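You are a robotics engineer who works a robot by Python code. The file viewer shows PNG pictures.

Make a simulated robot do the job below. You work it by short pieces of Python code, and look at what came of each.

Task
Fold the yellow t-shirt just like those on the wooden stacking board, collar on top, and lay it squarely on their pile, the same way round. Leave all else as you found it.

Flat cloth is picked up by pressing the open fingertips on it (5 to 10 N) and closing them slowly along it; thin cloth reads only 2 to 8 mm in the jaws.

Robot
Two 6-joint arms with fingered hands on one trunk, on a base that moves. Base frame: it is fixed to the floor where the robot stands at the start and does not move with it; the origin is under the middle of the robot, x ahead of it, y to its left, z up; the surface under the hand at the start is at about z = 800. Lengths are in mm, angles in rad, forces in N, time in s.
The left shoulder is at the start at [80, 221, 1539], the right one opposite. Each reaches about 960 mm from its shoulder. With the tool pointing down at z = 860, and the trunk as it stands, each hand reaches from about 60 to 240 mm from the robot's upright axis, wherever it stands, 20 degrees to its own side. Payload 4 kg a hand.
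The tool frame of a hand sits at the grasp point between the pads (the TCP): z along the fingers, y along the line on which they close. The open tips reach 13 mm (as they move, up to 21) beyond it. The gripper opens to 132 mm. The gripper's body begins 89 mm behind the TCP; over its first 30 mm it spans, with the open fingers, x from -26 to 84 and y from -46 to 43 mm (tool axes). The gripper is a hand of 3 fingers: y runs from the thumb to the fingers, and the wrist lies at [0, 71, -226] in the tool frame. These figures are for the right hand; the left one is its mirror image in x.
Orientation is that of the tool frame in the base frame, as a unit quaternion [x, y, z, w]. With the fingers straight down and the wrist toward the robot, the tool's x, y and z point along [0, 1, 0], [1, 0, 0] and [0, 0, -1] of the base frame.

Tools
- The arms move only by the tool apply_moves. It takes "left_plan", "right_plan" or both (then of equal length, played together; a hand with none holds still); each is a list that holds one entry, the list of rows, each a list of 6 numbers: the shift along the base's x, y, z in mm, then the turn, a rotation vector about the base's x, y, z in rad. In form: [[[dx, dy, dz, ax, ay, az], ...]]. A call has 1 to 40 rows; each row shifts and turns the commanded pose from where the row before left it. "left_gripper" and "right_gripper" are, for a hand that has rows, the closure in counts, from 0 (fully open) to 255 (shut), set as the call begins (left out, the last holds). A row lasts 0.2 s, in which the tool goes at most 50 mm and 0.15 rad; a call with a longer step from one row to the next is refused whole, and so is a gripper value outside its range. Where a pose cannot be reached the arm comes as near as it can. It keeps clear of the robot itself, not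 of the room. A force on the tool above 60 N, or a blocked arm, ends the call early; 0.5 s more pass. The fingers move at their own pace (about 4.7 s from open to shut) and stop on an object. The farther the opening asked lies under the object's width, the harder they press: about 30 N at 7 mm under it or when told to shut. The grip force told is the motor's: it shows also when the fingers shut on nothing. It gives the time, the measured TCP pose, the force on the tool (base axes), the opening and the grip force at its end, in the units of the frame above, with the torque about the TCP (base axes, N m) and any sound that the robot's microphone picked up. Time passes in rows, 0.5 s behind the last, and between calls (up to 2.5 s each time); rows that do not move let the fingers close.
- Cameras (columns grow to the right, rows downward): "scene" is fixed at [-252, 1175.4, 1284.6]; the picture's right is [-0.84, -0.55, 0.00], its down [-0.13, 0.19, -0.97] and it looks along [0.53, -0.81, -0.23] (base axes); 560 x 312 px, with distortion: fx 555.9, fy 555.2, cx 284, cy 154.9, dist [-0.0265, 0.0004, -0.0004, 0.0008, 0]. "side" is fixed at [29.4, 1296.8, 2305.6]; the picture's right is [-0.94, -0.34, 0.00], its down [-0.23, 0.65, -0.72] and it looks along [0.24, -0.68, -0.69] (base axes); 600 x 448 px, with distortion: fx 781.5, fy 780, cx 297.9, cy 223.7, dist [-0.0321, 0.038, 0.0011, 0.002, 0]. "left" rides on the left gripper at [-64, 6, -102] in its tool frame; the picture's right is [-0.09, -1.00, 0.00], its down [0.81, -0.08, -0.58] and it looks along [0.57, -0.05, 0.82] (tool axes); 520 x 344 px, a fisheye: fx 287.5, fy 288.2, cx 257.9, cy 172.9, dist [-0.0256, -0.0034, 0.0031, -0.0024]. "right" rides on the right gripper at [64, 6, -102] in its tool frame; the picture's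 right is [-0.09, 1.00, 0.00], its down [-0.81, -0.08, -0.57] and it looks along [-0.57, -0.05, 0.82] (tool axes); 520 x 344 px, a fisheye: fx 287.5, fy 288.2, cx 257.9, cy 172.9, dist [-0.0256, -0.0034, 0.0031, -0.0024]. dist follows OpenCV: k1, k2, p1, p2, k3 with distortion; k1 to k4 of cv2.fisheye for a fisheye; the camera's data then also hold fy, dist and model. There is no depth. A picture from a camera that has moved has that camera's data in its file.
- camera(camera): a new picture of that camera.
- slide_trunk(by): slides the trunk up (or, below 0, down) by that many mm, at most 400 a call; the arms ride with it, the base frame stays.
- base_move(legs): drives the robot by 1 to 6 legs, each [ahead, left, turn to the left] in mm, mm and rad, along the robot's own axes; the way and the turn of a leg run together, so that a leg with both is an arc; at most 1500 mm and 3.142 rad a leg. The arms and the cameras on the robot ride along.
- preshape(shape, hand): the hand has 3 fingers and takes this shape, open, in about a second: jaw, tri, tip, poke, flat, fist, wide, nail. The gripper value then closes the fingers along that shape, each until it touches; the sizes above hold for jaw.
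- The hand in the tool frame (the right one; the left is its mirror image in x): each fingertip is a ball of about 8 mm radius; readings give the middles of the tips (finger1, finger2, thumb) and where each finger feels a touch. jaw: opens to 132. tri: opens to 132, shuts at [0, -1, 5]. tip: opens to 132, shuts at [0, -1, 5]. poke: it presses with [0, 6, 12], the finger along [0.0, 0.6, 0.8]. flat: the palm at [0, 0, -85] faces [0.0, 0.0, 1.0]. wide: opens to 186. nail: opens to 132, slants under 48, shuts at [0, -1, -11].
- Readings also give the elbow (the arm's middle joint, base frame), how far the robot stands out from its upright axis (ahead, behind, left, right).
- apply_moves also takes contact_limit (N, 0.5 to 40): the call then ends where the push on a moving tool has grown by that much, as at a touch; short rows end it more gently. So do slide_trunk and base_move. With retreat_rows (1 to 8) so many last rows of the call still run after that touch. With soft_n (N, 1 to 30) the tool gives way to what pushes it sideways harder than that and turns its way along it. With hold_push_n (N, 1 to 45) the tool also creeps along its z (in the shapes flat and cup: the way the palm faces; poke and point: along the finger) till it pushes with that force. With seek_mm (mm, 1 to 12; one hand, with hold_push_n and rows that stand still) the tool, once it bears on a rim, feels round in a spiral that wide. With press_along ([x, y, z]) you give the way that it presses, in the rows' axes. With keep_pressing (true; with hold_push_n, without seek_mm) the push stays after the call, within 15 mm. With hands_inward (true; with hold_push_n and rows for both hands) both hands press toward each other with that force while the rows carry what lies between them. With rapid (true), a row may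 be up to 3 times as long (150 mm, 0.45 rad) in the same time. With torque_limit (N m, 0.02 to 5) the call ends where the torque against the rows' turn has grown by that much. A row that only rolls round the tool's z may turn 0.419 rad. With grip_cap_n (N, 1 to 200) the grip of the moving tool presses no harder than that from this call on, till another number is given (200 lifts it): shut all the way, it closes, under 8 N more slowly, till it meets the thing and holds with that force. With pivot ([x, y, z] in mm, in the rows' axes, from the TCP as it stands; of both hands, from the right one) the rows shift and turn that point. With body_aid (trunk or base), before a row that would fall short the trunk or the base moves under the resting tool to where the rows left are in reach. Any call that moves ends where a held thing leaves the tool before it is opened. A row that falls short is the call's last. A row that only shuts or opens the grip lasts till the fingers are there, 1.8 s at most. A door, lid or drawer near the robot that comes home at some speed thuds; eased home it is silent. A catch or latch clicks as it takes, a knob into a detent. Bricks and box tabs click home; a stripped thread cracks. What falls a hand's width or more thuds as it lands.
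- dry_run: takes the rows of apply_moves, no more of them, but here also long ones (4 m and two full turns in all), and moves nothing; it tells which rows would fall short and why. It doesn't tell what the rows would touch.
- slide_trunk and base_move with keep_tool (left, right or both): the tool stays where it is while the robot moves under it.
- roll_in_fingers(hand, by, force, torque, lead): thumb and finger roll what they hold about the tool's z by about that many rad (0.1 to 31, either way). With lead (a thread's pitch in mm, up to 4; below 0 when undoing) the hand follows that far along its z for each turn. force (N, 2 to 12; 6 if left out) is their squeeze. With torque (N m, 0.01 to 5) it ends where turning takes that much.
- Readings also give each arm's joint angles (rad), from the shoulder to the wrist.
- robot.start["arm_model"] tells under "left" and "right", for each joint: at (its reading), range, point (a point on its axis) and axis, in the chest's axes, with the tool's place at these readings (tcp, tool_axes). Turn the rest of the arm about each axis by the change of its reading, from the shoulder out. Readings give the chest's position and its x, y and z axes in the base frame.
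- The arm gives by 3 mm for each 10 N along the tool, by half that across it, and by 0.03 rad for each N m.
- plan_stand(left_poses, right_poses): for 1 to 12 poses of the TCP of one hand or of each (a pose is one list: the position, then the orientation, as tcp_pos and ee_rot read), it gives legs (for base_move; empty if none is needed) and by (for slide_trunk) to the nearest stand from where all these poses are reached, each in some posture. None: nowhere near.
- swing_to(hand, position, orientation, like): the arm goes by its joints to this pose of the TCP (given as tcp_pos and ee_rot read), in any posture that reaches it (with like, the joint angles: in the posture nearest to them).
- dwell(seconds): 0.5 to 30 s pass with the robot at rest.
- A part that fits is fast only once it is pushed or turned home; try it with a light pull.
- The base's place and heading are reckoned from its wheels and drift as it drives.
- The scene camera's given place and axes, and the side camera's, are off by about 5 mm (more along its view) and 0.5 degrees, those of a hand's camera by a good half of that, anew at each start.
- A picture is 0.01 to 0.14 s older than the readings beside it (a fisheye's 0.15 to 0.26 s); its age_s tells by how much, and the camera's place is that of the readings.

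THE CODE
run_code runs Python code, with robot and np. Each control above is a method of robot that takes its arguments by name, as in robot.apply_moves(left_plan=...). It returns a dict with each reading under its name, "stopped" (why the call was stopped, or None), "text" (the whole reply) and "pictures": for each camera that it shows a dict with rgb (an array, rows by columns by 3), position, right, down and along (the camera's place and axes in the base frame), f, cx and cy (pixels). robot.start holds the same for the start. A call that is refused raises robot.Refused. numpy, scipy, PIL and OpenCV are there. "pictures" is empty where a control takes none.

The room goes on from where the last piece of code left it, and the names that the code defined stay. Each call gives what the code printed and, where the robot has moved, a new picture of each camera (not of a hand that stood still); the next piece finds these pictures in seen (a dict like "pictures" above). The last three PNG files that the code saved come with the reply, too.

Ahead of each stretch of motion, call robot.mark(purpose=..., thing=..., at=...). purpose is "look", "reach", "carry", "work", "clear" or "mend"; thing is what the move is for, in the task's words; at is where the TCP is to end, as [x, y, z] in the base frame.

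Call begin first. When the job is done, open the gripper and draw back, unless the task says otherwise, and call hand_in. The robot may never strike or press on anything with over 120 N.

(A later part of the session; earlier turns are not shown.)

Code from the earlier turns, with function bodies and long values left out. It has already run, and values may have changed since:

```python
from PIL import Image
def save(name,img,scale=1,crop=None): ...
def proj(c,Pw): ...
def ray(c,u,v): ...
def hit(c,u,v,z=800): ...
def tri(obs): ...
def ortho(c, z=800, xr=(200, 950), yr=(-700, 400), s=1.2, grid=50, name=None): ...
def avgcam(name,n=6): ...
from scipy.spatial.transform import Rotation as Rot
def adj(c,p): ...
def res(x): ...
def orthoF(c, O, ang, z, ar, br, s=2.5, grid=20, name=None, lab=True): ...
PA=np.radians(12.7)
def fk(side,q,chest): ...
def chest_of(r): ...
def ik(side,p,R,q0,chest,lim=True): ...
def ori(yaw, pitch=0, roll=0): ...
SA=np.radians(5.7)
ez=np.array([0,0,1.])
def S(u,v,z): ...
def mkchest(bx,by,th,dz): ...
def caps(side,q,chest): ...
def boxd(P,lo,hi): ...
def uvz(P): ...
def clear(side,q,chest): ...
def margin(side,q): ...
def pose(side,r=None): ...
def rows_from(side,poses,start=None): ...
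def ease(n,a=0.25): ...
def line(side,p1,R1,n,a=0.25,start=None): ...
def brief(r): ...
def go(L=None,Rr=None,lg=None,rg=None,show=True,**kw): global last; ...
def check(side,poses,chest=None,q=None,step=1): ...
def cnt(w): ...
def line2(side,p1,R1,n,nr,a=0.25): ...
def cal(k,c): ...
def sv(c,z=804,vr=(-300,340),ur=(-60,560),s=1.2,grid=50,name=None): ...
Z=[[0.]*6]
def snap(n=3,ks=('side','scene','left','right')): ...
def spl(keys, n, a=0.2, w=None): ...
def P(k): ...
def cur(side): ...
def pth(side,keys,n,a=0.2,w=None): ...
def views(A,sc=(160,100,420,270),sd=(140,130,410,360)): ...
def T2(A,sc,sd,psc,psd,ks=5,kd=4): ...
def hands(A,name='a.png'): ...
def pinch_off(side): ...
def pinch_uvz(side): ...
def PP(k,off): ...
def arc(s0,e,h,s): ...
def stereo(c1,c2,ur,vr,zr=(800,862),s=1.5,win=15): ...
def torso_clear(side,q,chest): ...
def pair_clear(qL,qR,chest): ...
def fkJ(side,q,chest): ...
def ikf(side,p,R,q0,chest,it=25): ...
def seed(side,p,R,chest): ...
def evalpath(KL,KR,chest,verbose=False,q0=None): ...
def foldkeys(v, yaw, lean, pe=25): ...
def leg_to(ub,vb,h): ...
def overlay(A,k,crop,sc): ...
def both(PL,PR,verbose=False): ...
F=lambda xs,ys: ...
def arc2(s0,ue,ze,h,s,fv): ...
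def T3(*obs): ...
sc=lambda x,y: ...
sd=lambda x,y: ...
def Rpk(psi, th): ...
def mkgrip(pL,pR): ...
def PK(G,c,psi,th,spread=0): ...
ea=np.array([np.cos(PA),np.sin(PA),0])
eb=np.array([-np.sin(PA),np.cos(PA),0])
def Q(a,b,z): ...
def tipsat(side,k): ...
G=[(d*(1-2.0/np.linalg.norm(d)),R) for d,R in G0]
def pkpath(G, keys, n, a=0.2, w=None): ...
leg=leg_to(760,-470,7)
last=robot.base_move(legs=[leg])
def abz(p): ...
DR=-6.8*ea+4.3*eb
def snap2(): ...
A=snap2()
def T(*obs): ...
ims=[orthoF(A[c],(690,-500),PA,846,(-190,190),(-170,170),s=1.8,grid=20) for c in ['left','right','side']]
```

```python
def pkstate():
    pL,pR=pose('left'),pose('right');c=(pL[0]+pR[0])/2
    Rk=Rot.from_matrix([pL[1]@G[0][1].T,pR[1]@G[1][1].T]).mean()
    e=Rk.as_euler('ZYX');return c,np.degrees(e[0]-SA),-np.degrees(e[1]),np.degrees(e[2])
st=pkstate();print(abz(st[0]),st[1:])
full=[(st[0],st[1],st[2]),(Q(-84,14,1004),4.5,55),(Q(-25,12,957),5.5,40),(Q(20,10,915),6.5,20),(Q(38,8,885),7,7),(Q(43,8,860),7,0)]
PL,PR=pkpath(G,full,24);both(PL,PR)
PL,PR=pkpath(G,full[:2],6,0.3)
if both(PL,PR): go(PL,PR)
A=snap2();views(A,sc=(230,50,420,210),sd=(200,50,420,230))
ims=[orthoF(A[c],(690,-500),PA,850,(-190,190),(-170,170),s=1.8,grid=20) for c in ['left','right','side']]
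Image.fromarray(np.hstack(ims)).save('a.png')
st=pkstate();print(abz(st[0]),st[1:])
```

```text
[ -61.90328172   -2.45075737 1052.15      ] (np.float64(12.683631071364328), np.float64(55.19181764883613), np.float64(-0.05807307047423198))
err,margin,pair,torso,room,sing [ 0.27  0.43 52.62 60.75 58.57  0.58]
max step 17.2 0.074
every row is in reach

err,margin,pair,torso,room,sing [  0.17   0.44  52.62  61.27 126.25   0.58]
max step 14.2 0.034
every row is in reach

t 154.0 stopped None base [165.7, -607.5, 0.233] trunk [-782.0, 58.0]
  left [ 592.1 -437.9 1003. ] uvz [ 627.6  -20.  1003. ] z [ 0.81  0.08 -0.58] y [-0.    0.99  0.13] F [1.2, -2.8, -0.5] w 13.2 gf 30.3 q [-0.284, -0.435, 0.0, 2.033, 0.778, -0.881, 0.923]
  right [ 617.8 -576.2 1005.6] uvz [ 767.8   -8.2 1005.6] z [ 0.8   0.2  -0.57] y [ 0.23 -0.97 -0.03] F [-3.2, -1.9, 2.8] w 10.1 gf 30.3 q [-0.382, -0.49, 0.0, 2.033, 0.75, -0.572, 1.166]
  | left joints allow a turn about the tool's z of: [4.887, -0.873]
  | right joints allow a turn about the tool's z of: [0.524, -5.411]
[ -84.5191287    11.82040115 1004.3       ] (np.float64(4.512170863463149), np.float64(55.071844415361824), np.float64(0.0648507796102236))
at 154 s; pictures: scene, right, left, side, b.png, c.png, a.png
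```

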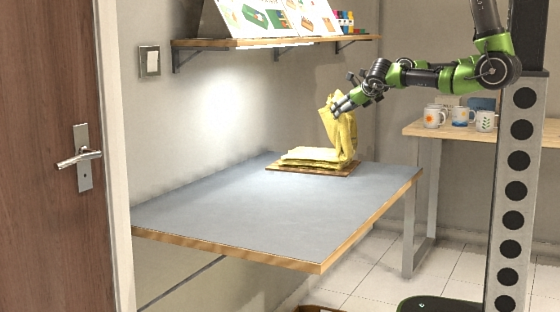

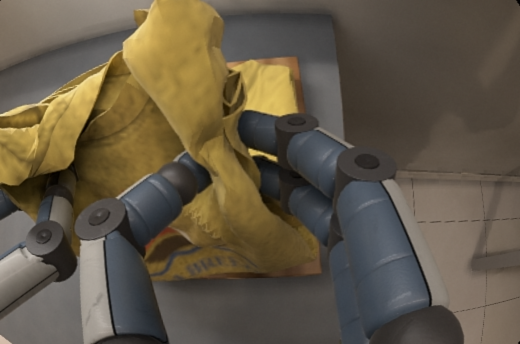

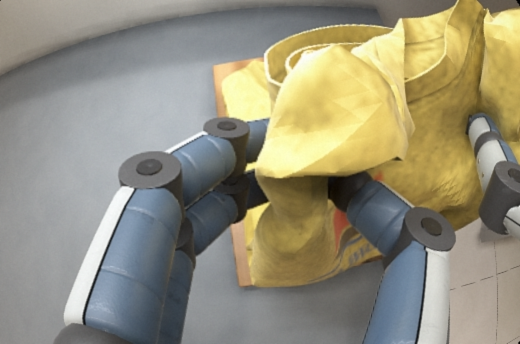

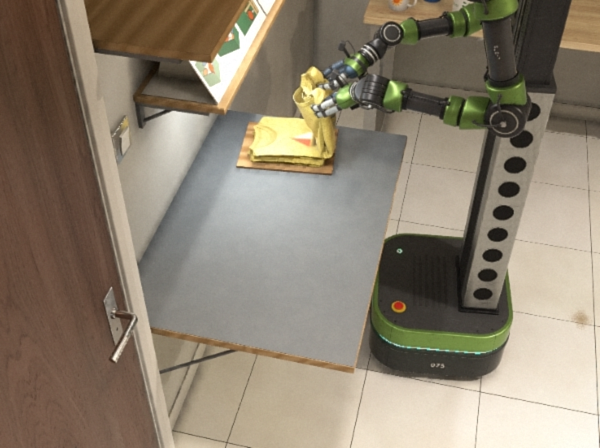

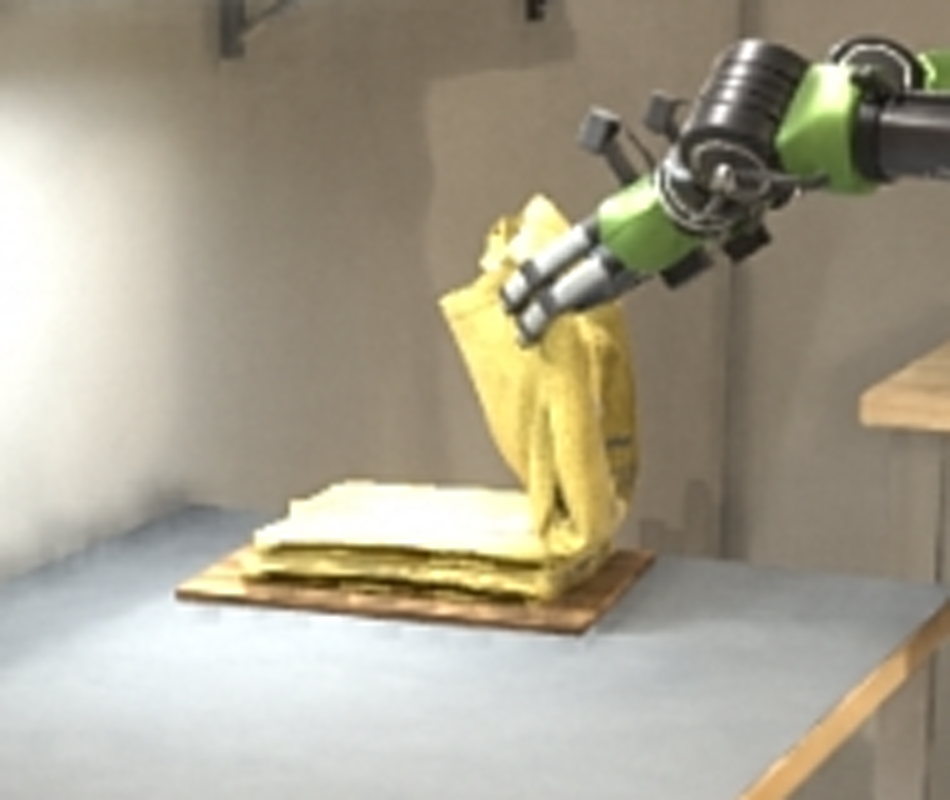

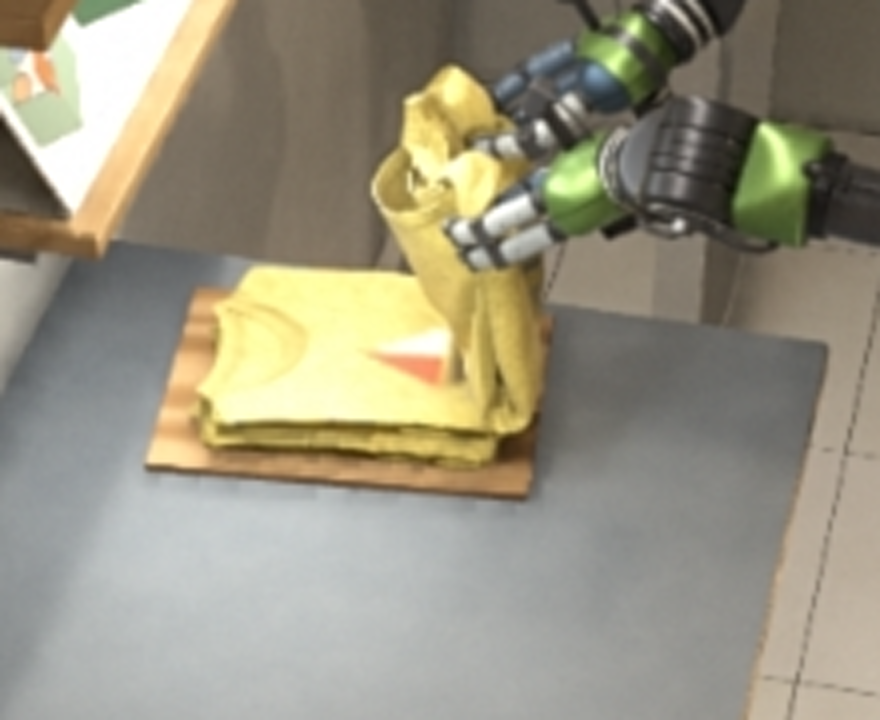

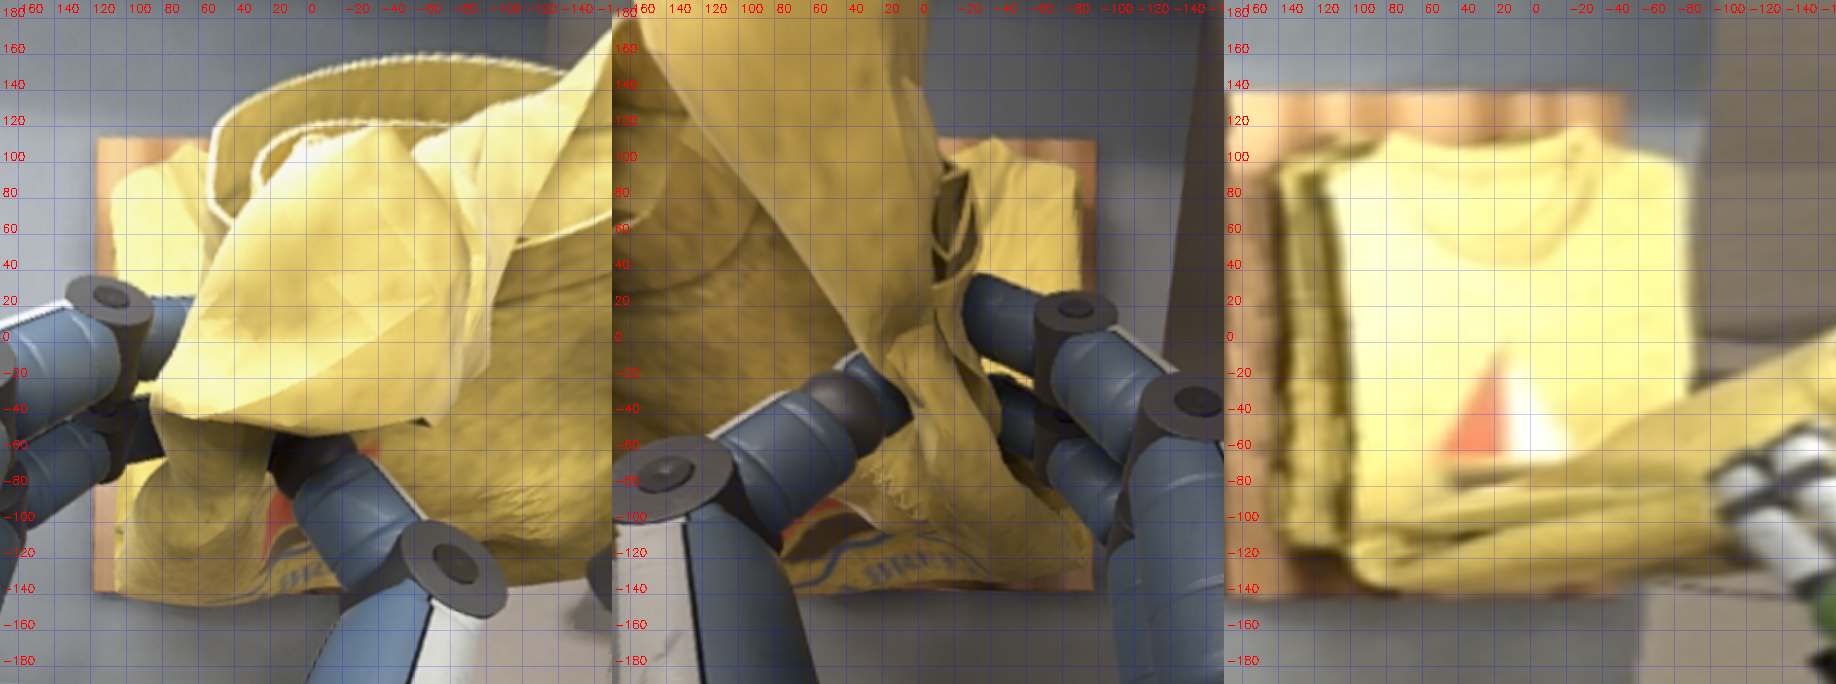

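```python
keys=[(st[0],st[1],st[2]),(Q(-66,12.5,988),4.8,51),(Q(-22,11.5,957),5.5,39),(Q(19,10,915),6.5,20)]
PL,PR=pkpath(G,keys,12,0.25)
if both(PL,PR): go(PL,PR)
def look(z=850):
    global A
    A=snap2();save('b.png',A['scene']['rgb'],8,(250,95,380,190));save('c.png',A['side']['rgb'],7,(225,70,365,185))
    ims=[orthoF(A[c],(690,-500),PA,z,(-190,190),(-170,170),s=1.8,grid=20) for c in ['left','right','side']]
    Image.fromarray(np.hstack(ims)).save('a.png')
look()
st=pkstate();print(abz(st[0]),st[1:])
```

```text
err,margin,pair,torso,room,sing [ 0.21  0.55 52.64 74.09 70.65  0.59]
max step 16.9 0.079
every row is in reach

t 156.9 stopped None base [165.7, -607.5, 0.233] trunk [-782.0, 58.0]
  left [ 690.8 -418.7  914.8] uvz [618.3  80.1 914.8] z [ 0.33  0.   -0.94] y [0.01 1.   0.01] F [-0.3, -1.6, 0.4] w 13.2 gf 29.9 q [-0.173, 0.119, 0.0, 1.468, 0.73, -1.372, 1.302]
  right [ 722.7 -553.6  914.9] uvz [755.7  98.4 914.9] z [ 0.31  0.13 -0.94] y [ 0.23 -0.97 -0.06] F [-1.1, 0.3, 1.5] w 10.1 gf 29.8 q [-0.154, 0.063, 0.0, 1.522, 0.745, -1.213, 1.471]
  | left joints allow a turn about the tool's z of: [4.712, -1.396]
  | right joints allow a turn about the tool's z of: [1.047, -4.887]
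[ 19.38507354   9.82872951 914.85      ] (np.float64(6.300150302754811), np.float64(19.803302484755342), np.float64(0.11481164328004265))
at 159 s; pictures: scene, right, left, side, b.png, c.png, a.png
```

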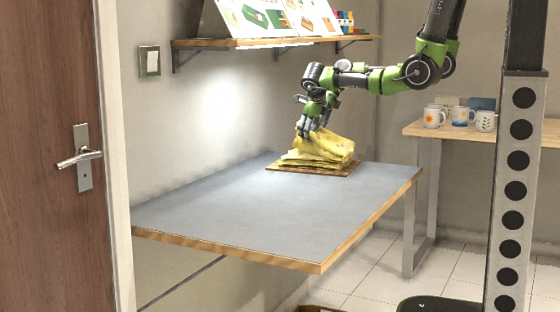

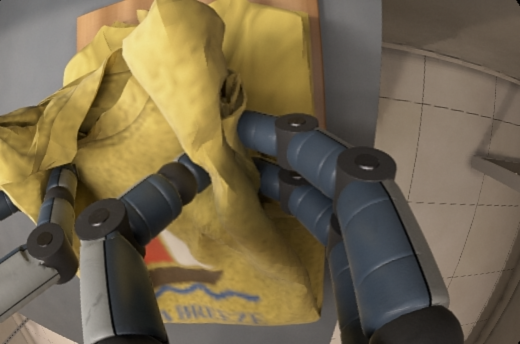

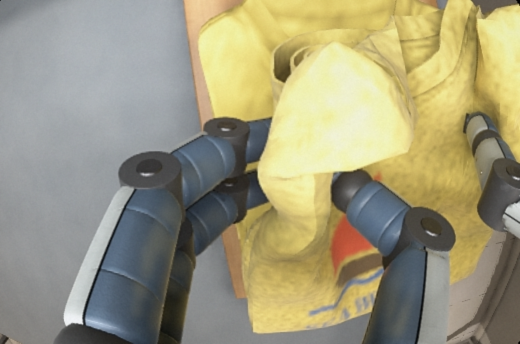

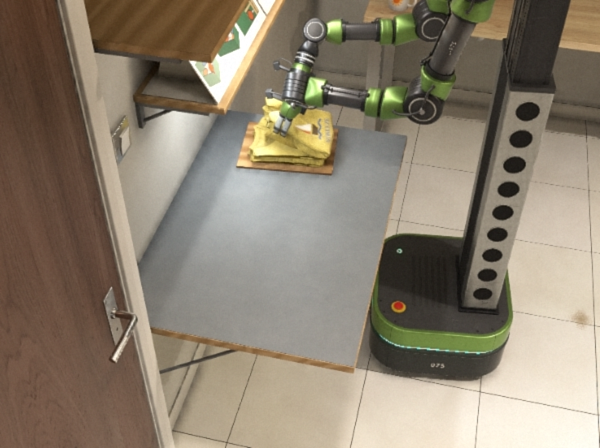

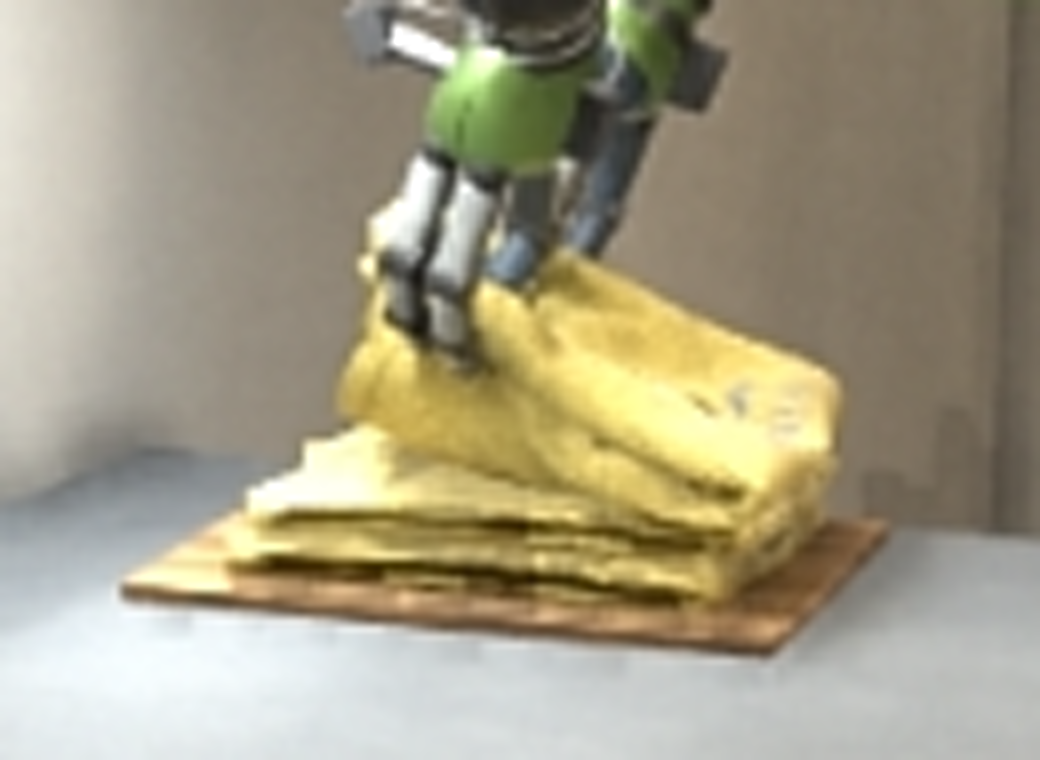

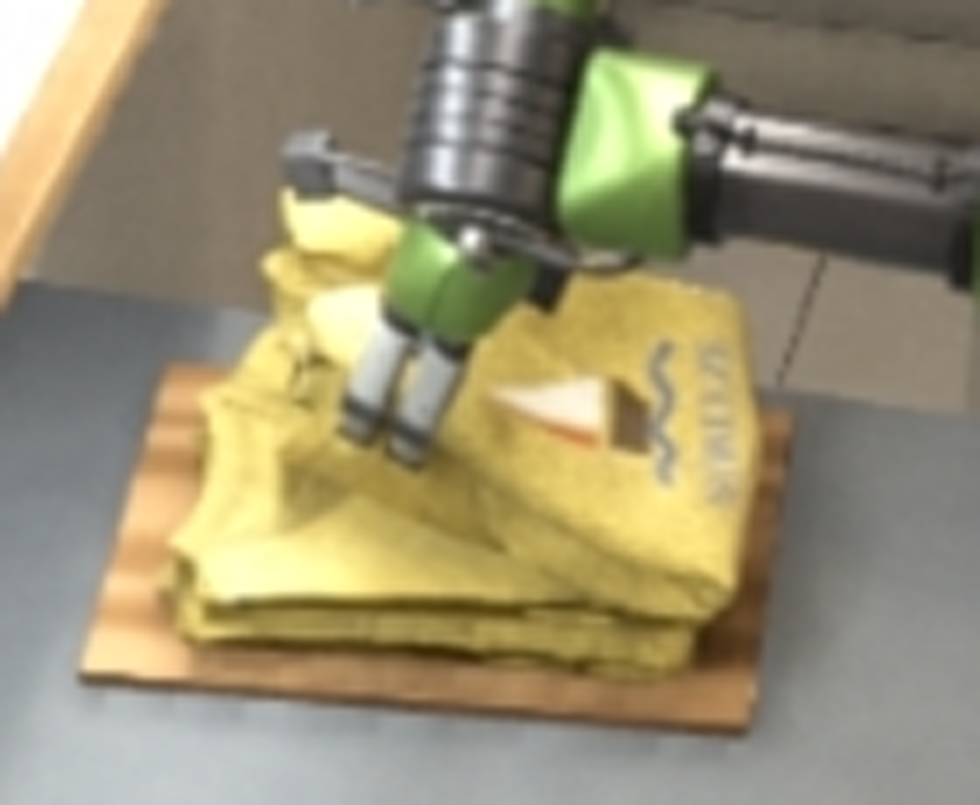

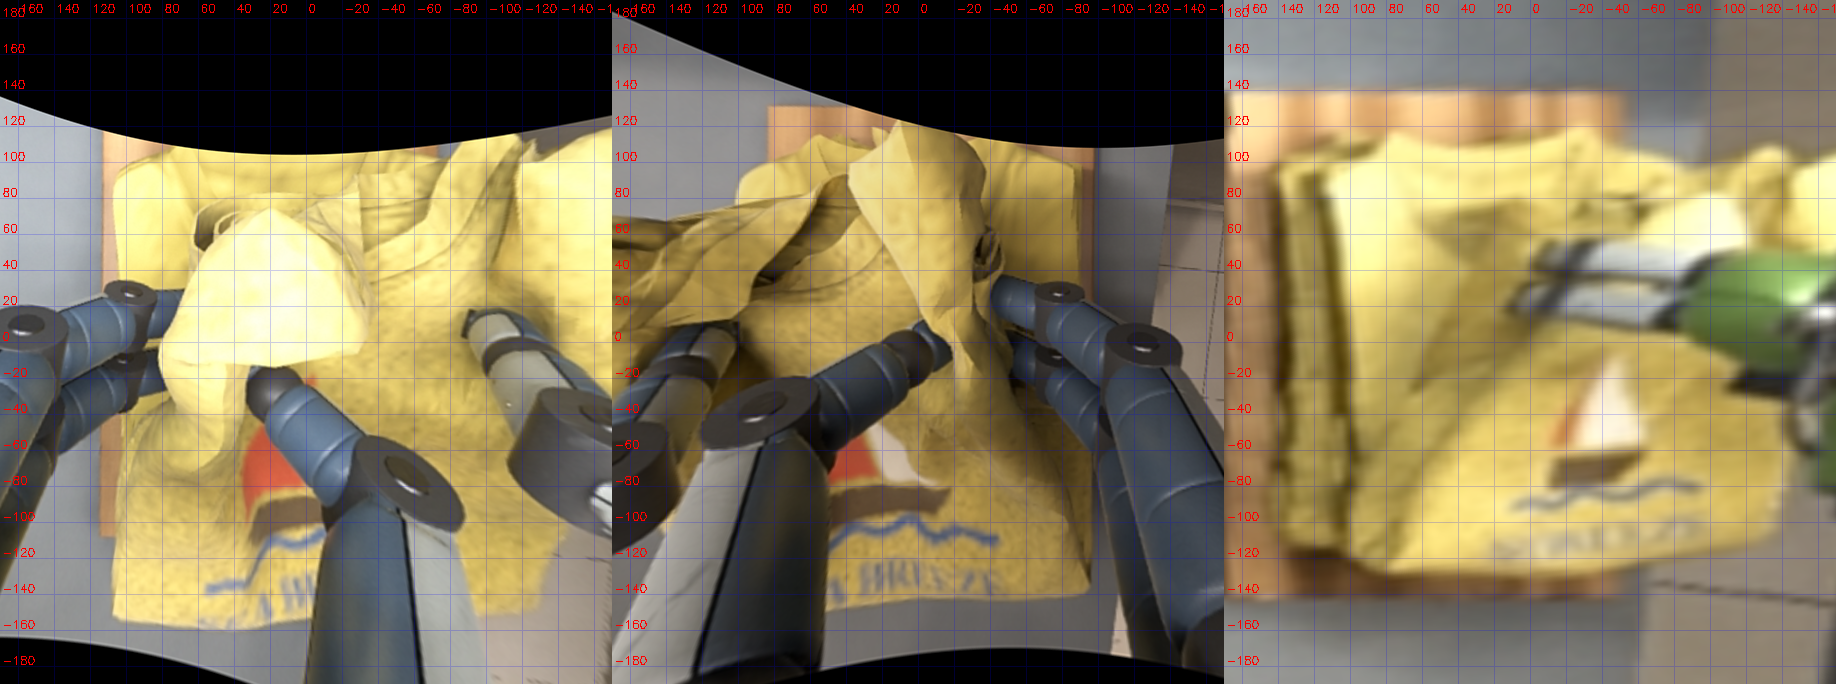

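```python
keys=[(st[0],st[1],st[2]),(Q(31,9.5,914),6.8,17),(Q(41,9,890),7,8),(Q(45,9,864),7,0)]
PL,PR=pkpath(G,keys,10,0.25)
if both(PL,PR): go(PL,PR)
look(855)
st=pkstate();print(abz(st[0]),st[1:])
```

```text
err,margin,pair,torso,room,sing [  0.27   0.49  52.64 130.03  50.48   1.22]
max step 9.7 0.05
every row is in reach

t 163.9 stopped None base [165.7, -607.5, 0.233] trunk [-782.0, 58.0]
  left [ 716.3 -413.1  867.3] uvz [615.3 106.  867.3] z [ 0.01 -0.07 -1.  ] y [-0.02  1.   -0.07] F [-1.4, -0.3, 8.3] w 13.2 gf 30.0 q [-0.141, 0.469, 0.0, 0.843, 0.775, -1.433, 1.332]
  right [ 748.1 -549.1  867.4] uvz [753.8 124.2 867.4] z [-0.01  0.06 -1.  ] y [ 0.23 -0.97 -0.06] F [-0.6, -0.1, 9.1] w 10.1 gf 29.7 q [-0.117, 0.384, 0.0, 0.981, 0.78, -1.333, 1.508]
  | left joints allow a turn about the tool's z of: [0.698, -1.396]
  | right joints allow a turn about the tool's z of: [1.222, -1.047]
[ 45.32265102   9.16009306 867.35      ] (np.float64(7.282753369062585), np.float64(0.3805155556768228), np.float64(-0.03235137130566995))
at 166 s; pictures: scene, right, left, side, b.png, c.png, a.png
```

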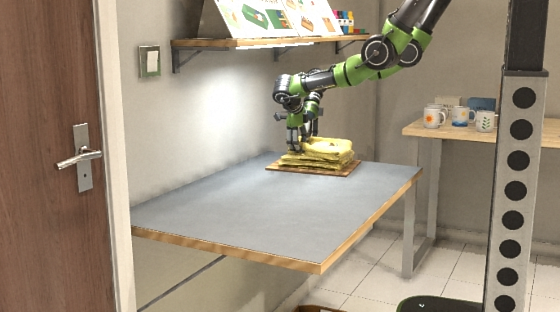

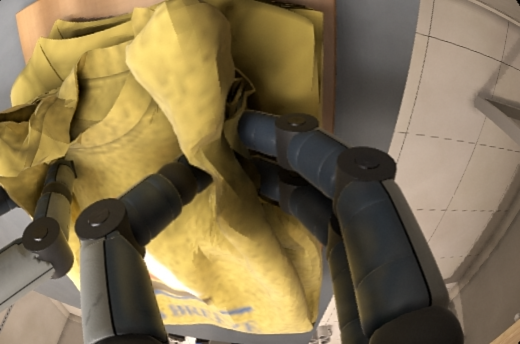

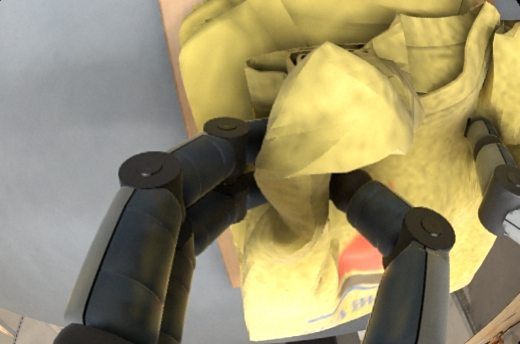

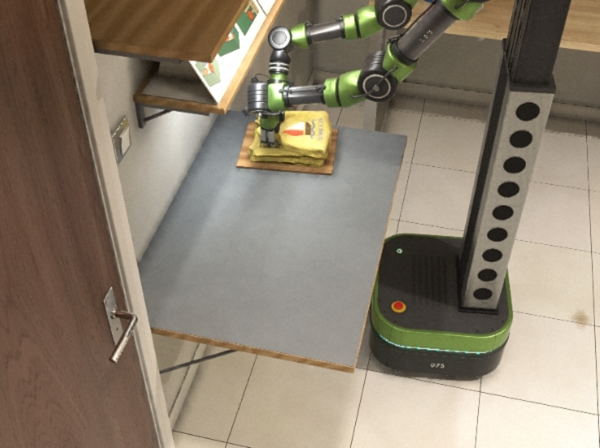

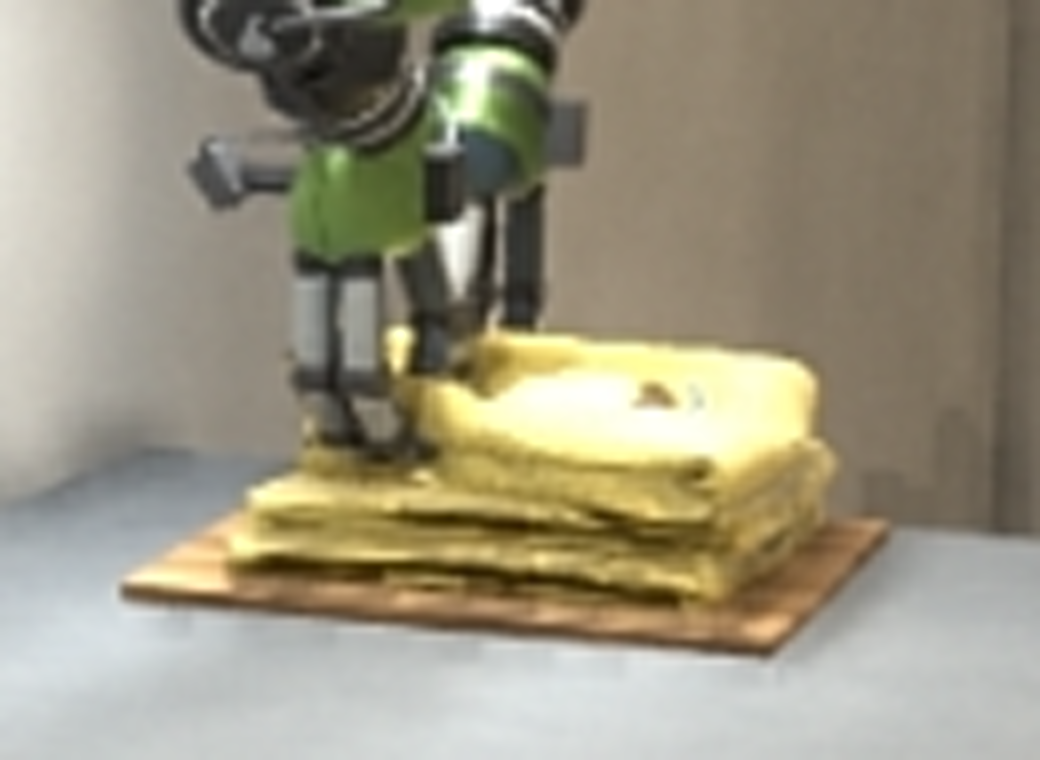

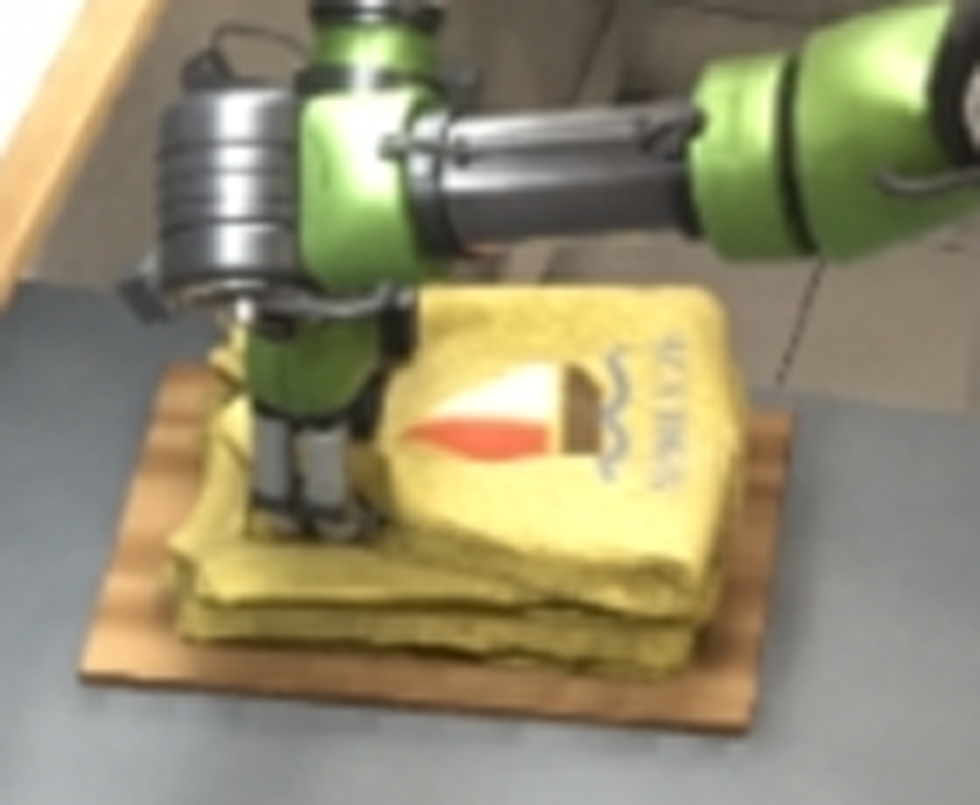

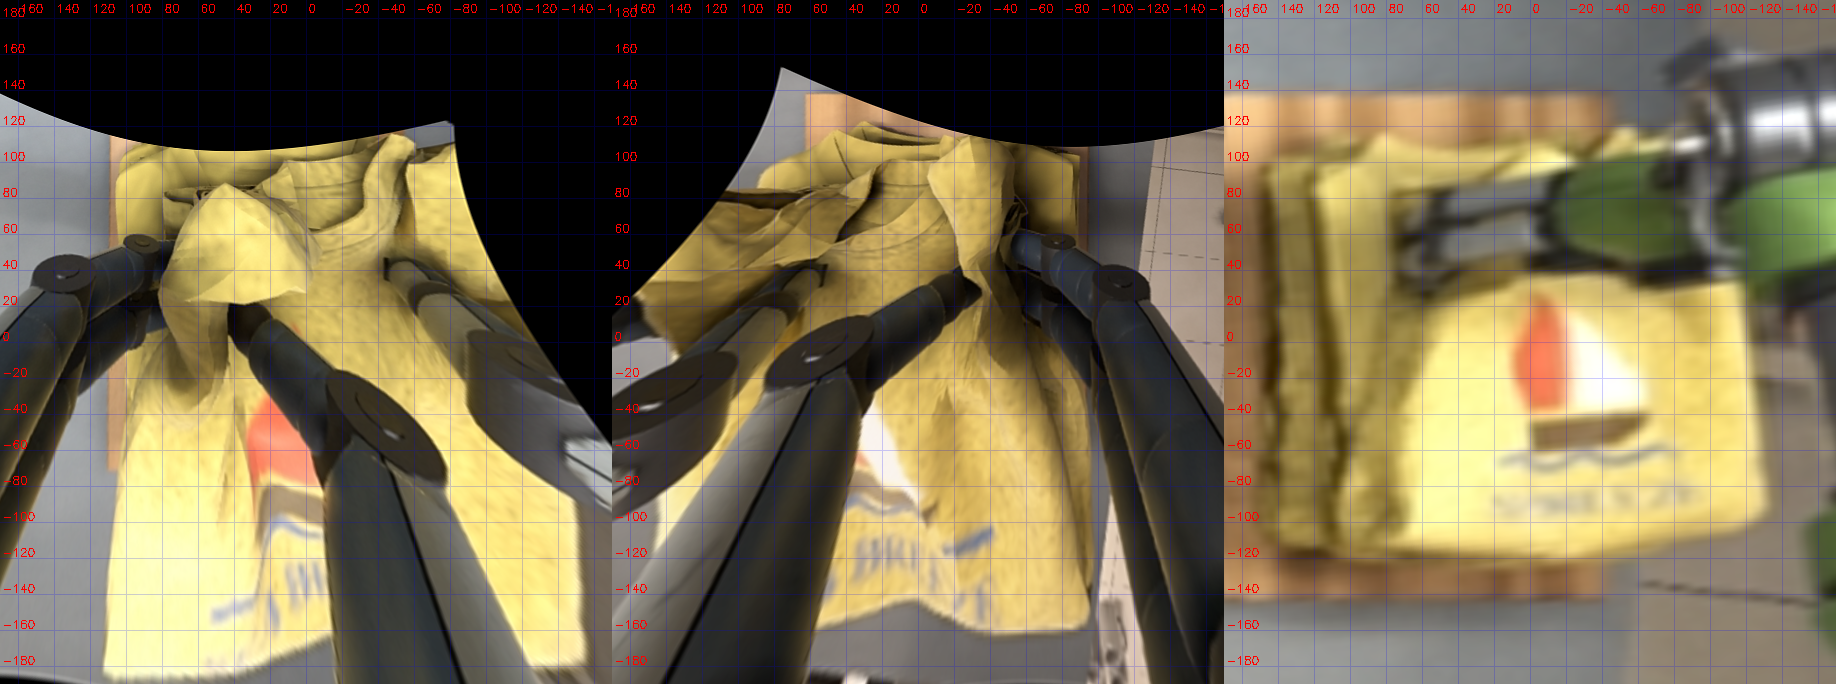

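```python
def shifted(side,da,db,dz,R=None):
    p,R_=pose(side);return (p+da*ea+db*eb+dz*ez,R_ if R is None else R)
def rowsab(da,db,dz,n,a=0.25,rot=None):
    t=np.r_[0,ease(n,a)];d=da*ea+db*eb+dz*ez
    r=np.zeros(3) if rot is None else np.array(rot)
    return [list(map(float,np.r_[d*x,r*x])) for x in np.diff(t)]
print(ease(5,0.25))
robot.mark(purpose='clear',thing='folded yellow t-shirt on the pile',at=[float(x) for x in Q(45,95,872)])
go(rowsab(0,14,7,8),rowsab(0,-14,7,8),cnt(60),cnt(60))
for s_ in ['left','right']:
    p,R=pose(s_);print(s_,np.array([abz(p+R@np.array(t)) for t in last[s_+'_fingertips']]).round(1).tolist())
look(860);hands(A,'a.png')
```

```text
[0.10526316 0.36842105 0.63157895 0.89473684 1.        ]
t 171.0 stopped None base [165.7, -607.5, 0.233] trunk [-782.0, 58.0]
  left [ 712.9 -399.4  871.3] uvz [601.3 104.  871.3] z [ 0.   -0.06 -1.  ] y [-0.02  1.   -0.06] F [0.4, 0.1, 0.2] w 59.8 gf 0.0 q [-0.119, 0.447, 0.0, 0.897, 0.761, -1.47, 1.339]
  right [ 751.2 -562.6  870.6] uvz [767.5 125.9 870.6] z [-0.01  0.06 -1.  ] y [ 0.22 -0.97 -0.06] F [0.1, 1.4, 1.2] w 59.5 gf 0.0 q [-0.093, 0.37, 0.0, 1.018, 0.768, -1.365, 1.517]
  | left joints allow a turn about the tool's z of: [0.873, -1.396]
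  | right joints allow a turn about the tool's z of: [1.222, -1.222]
left [[64.0, 127.7, 864.1], [39.9, 132.6, 864.3], [36.2, 56.3, 869.3]]
right [[58.0, -112.7, 863.7], [34.5, -111.7, 863.4], [45.9, -36.8, 869.1]]
at 171 s; pictures: scene, right, left, side, b.png, c.png, a.png
```

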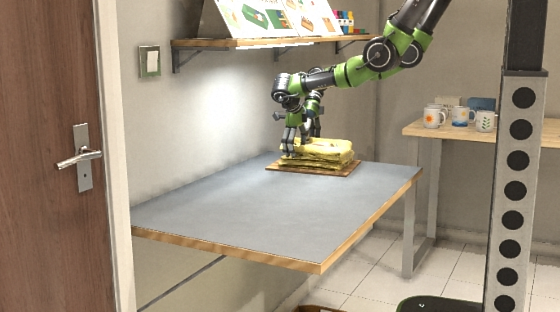

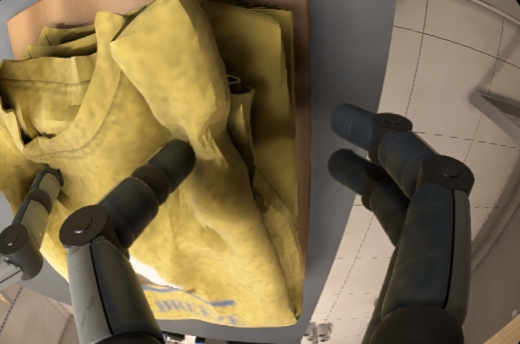

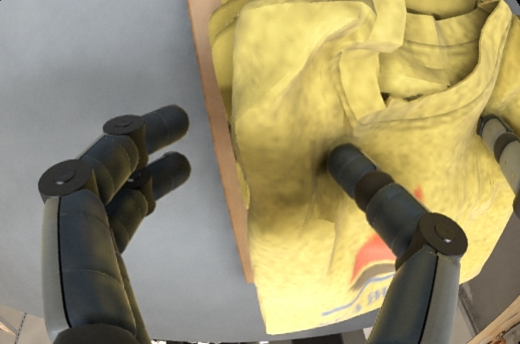

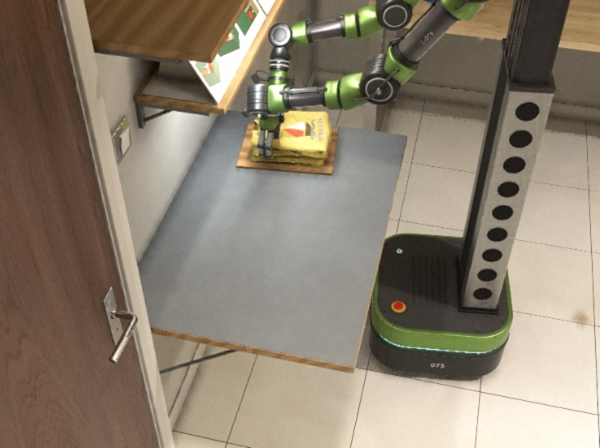

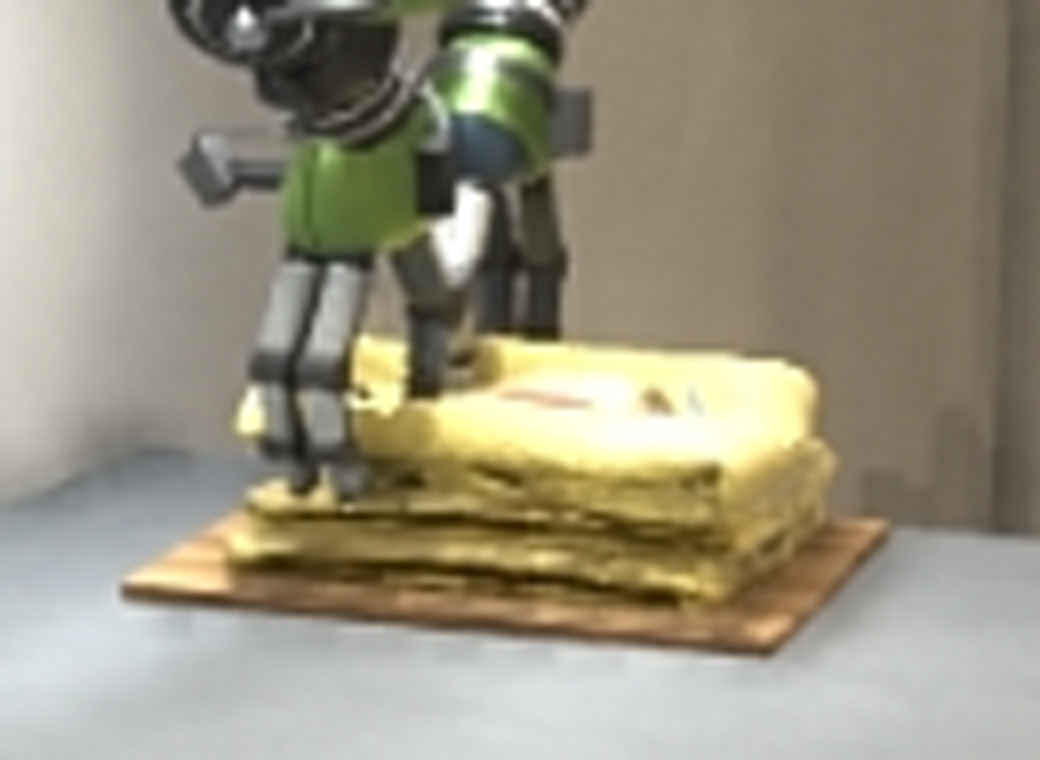

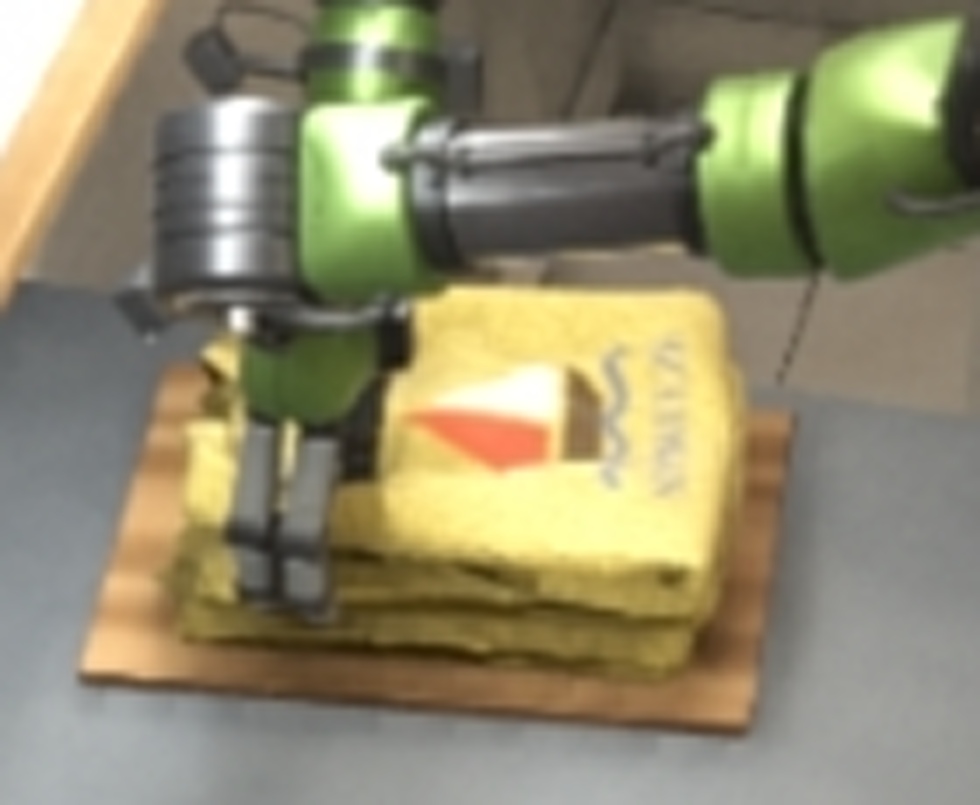

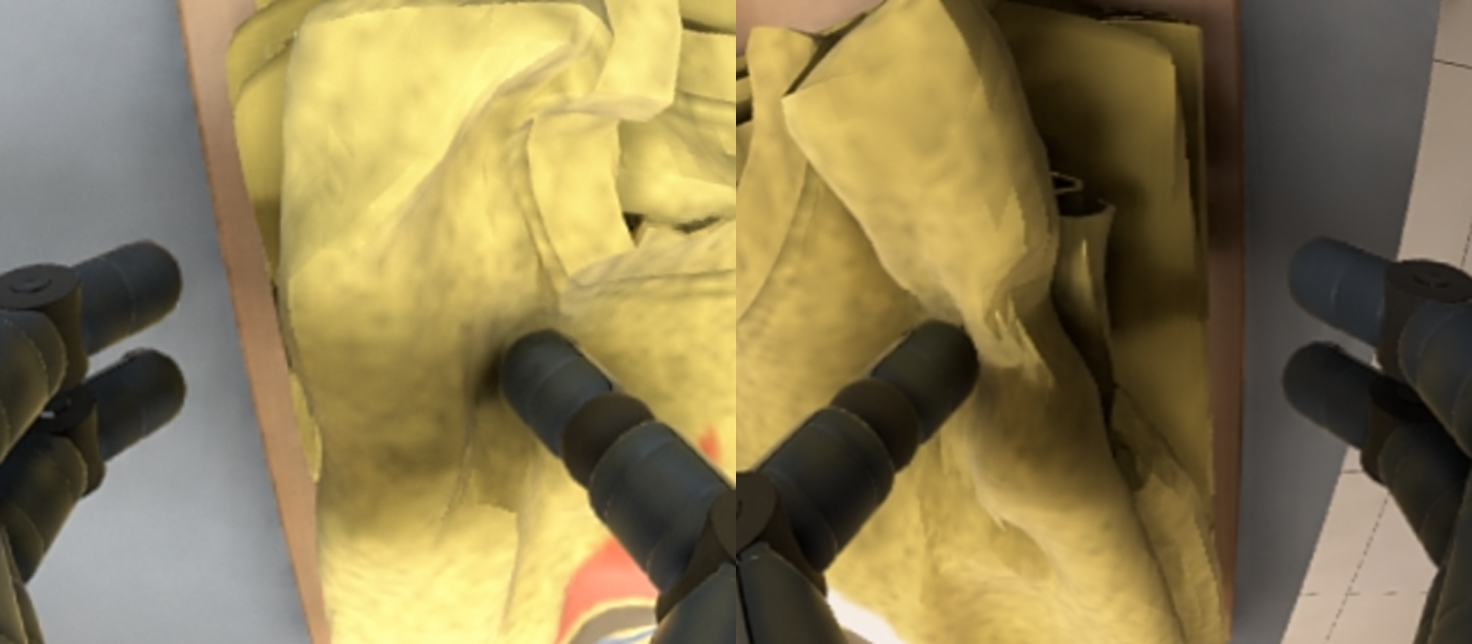

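```python
robot.mark(purpose='work',thing='right edge of the folded yellow t-shirt (smooth it flat)',at=[float(x) for x in Q(46,-118,874)])
Lr=rowsab(0,0,-5,2,0.3)+Z*6
Rr=rowsab(1,-42,3,8,0.25)
go(Lr,Rr)
for s_ in ['left','right']:
    p,R=pose(s_);print(s_,np.array([abz(p+R@np.array(t)) for t in last[s_+'_fingertips']]).round(1).tolist())
look(860);hands(A,'a.png')
```

```text
t 173.5 stopped None base [165.7, -607.5, 0.233] trunk [-782.0, 58.0]
  left [ 713.4 -400.5  867.9] uvz [602.4 104.4 867.9] z [ 0.01 -0.07 -1.  ] y [-0.02  1.   -0.07] F [1.8, -5.2, 3.5] w 63.8 gf 0.0 q [-0.119, 0.456, 0.0, 0.871, 0.771, -1.457, 1.325]
  right [ 760.3 -601.   873.8] uvz [806.6 131.1 873.8] z [-0.01  0.06 -1.  ] y [ 0.22 -0.97 -0.06] F [-2.0, 8.0, 1.4] w 63.6 gf 0.1 q [-0.01, 0.361, 0.0, 1.038, 0.766, -1.431, 1.464]
  | left joints allow a turn about the tool's z of: [0.698, -1.396]
  | right joints allow a turn about the tool's z of: [1.222, -4.712]
left [[64.1, 126.5, 860.3], [40.0, 131.3, 860.5], [35.5, 50.6, 865.6]]
right [[58.5, -152.1, 866.8], [35.0, -151.2, 866.5], [46.2, -71.1, 871.8]]
at 175 s; pictures: scene, right, left, side, b.png, c.png, a.png
```

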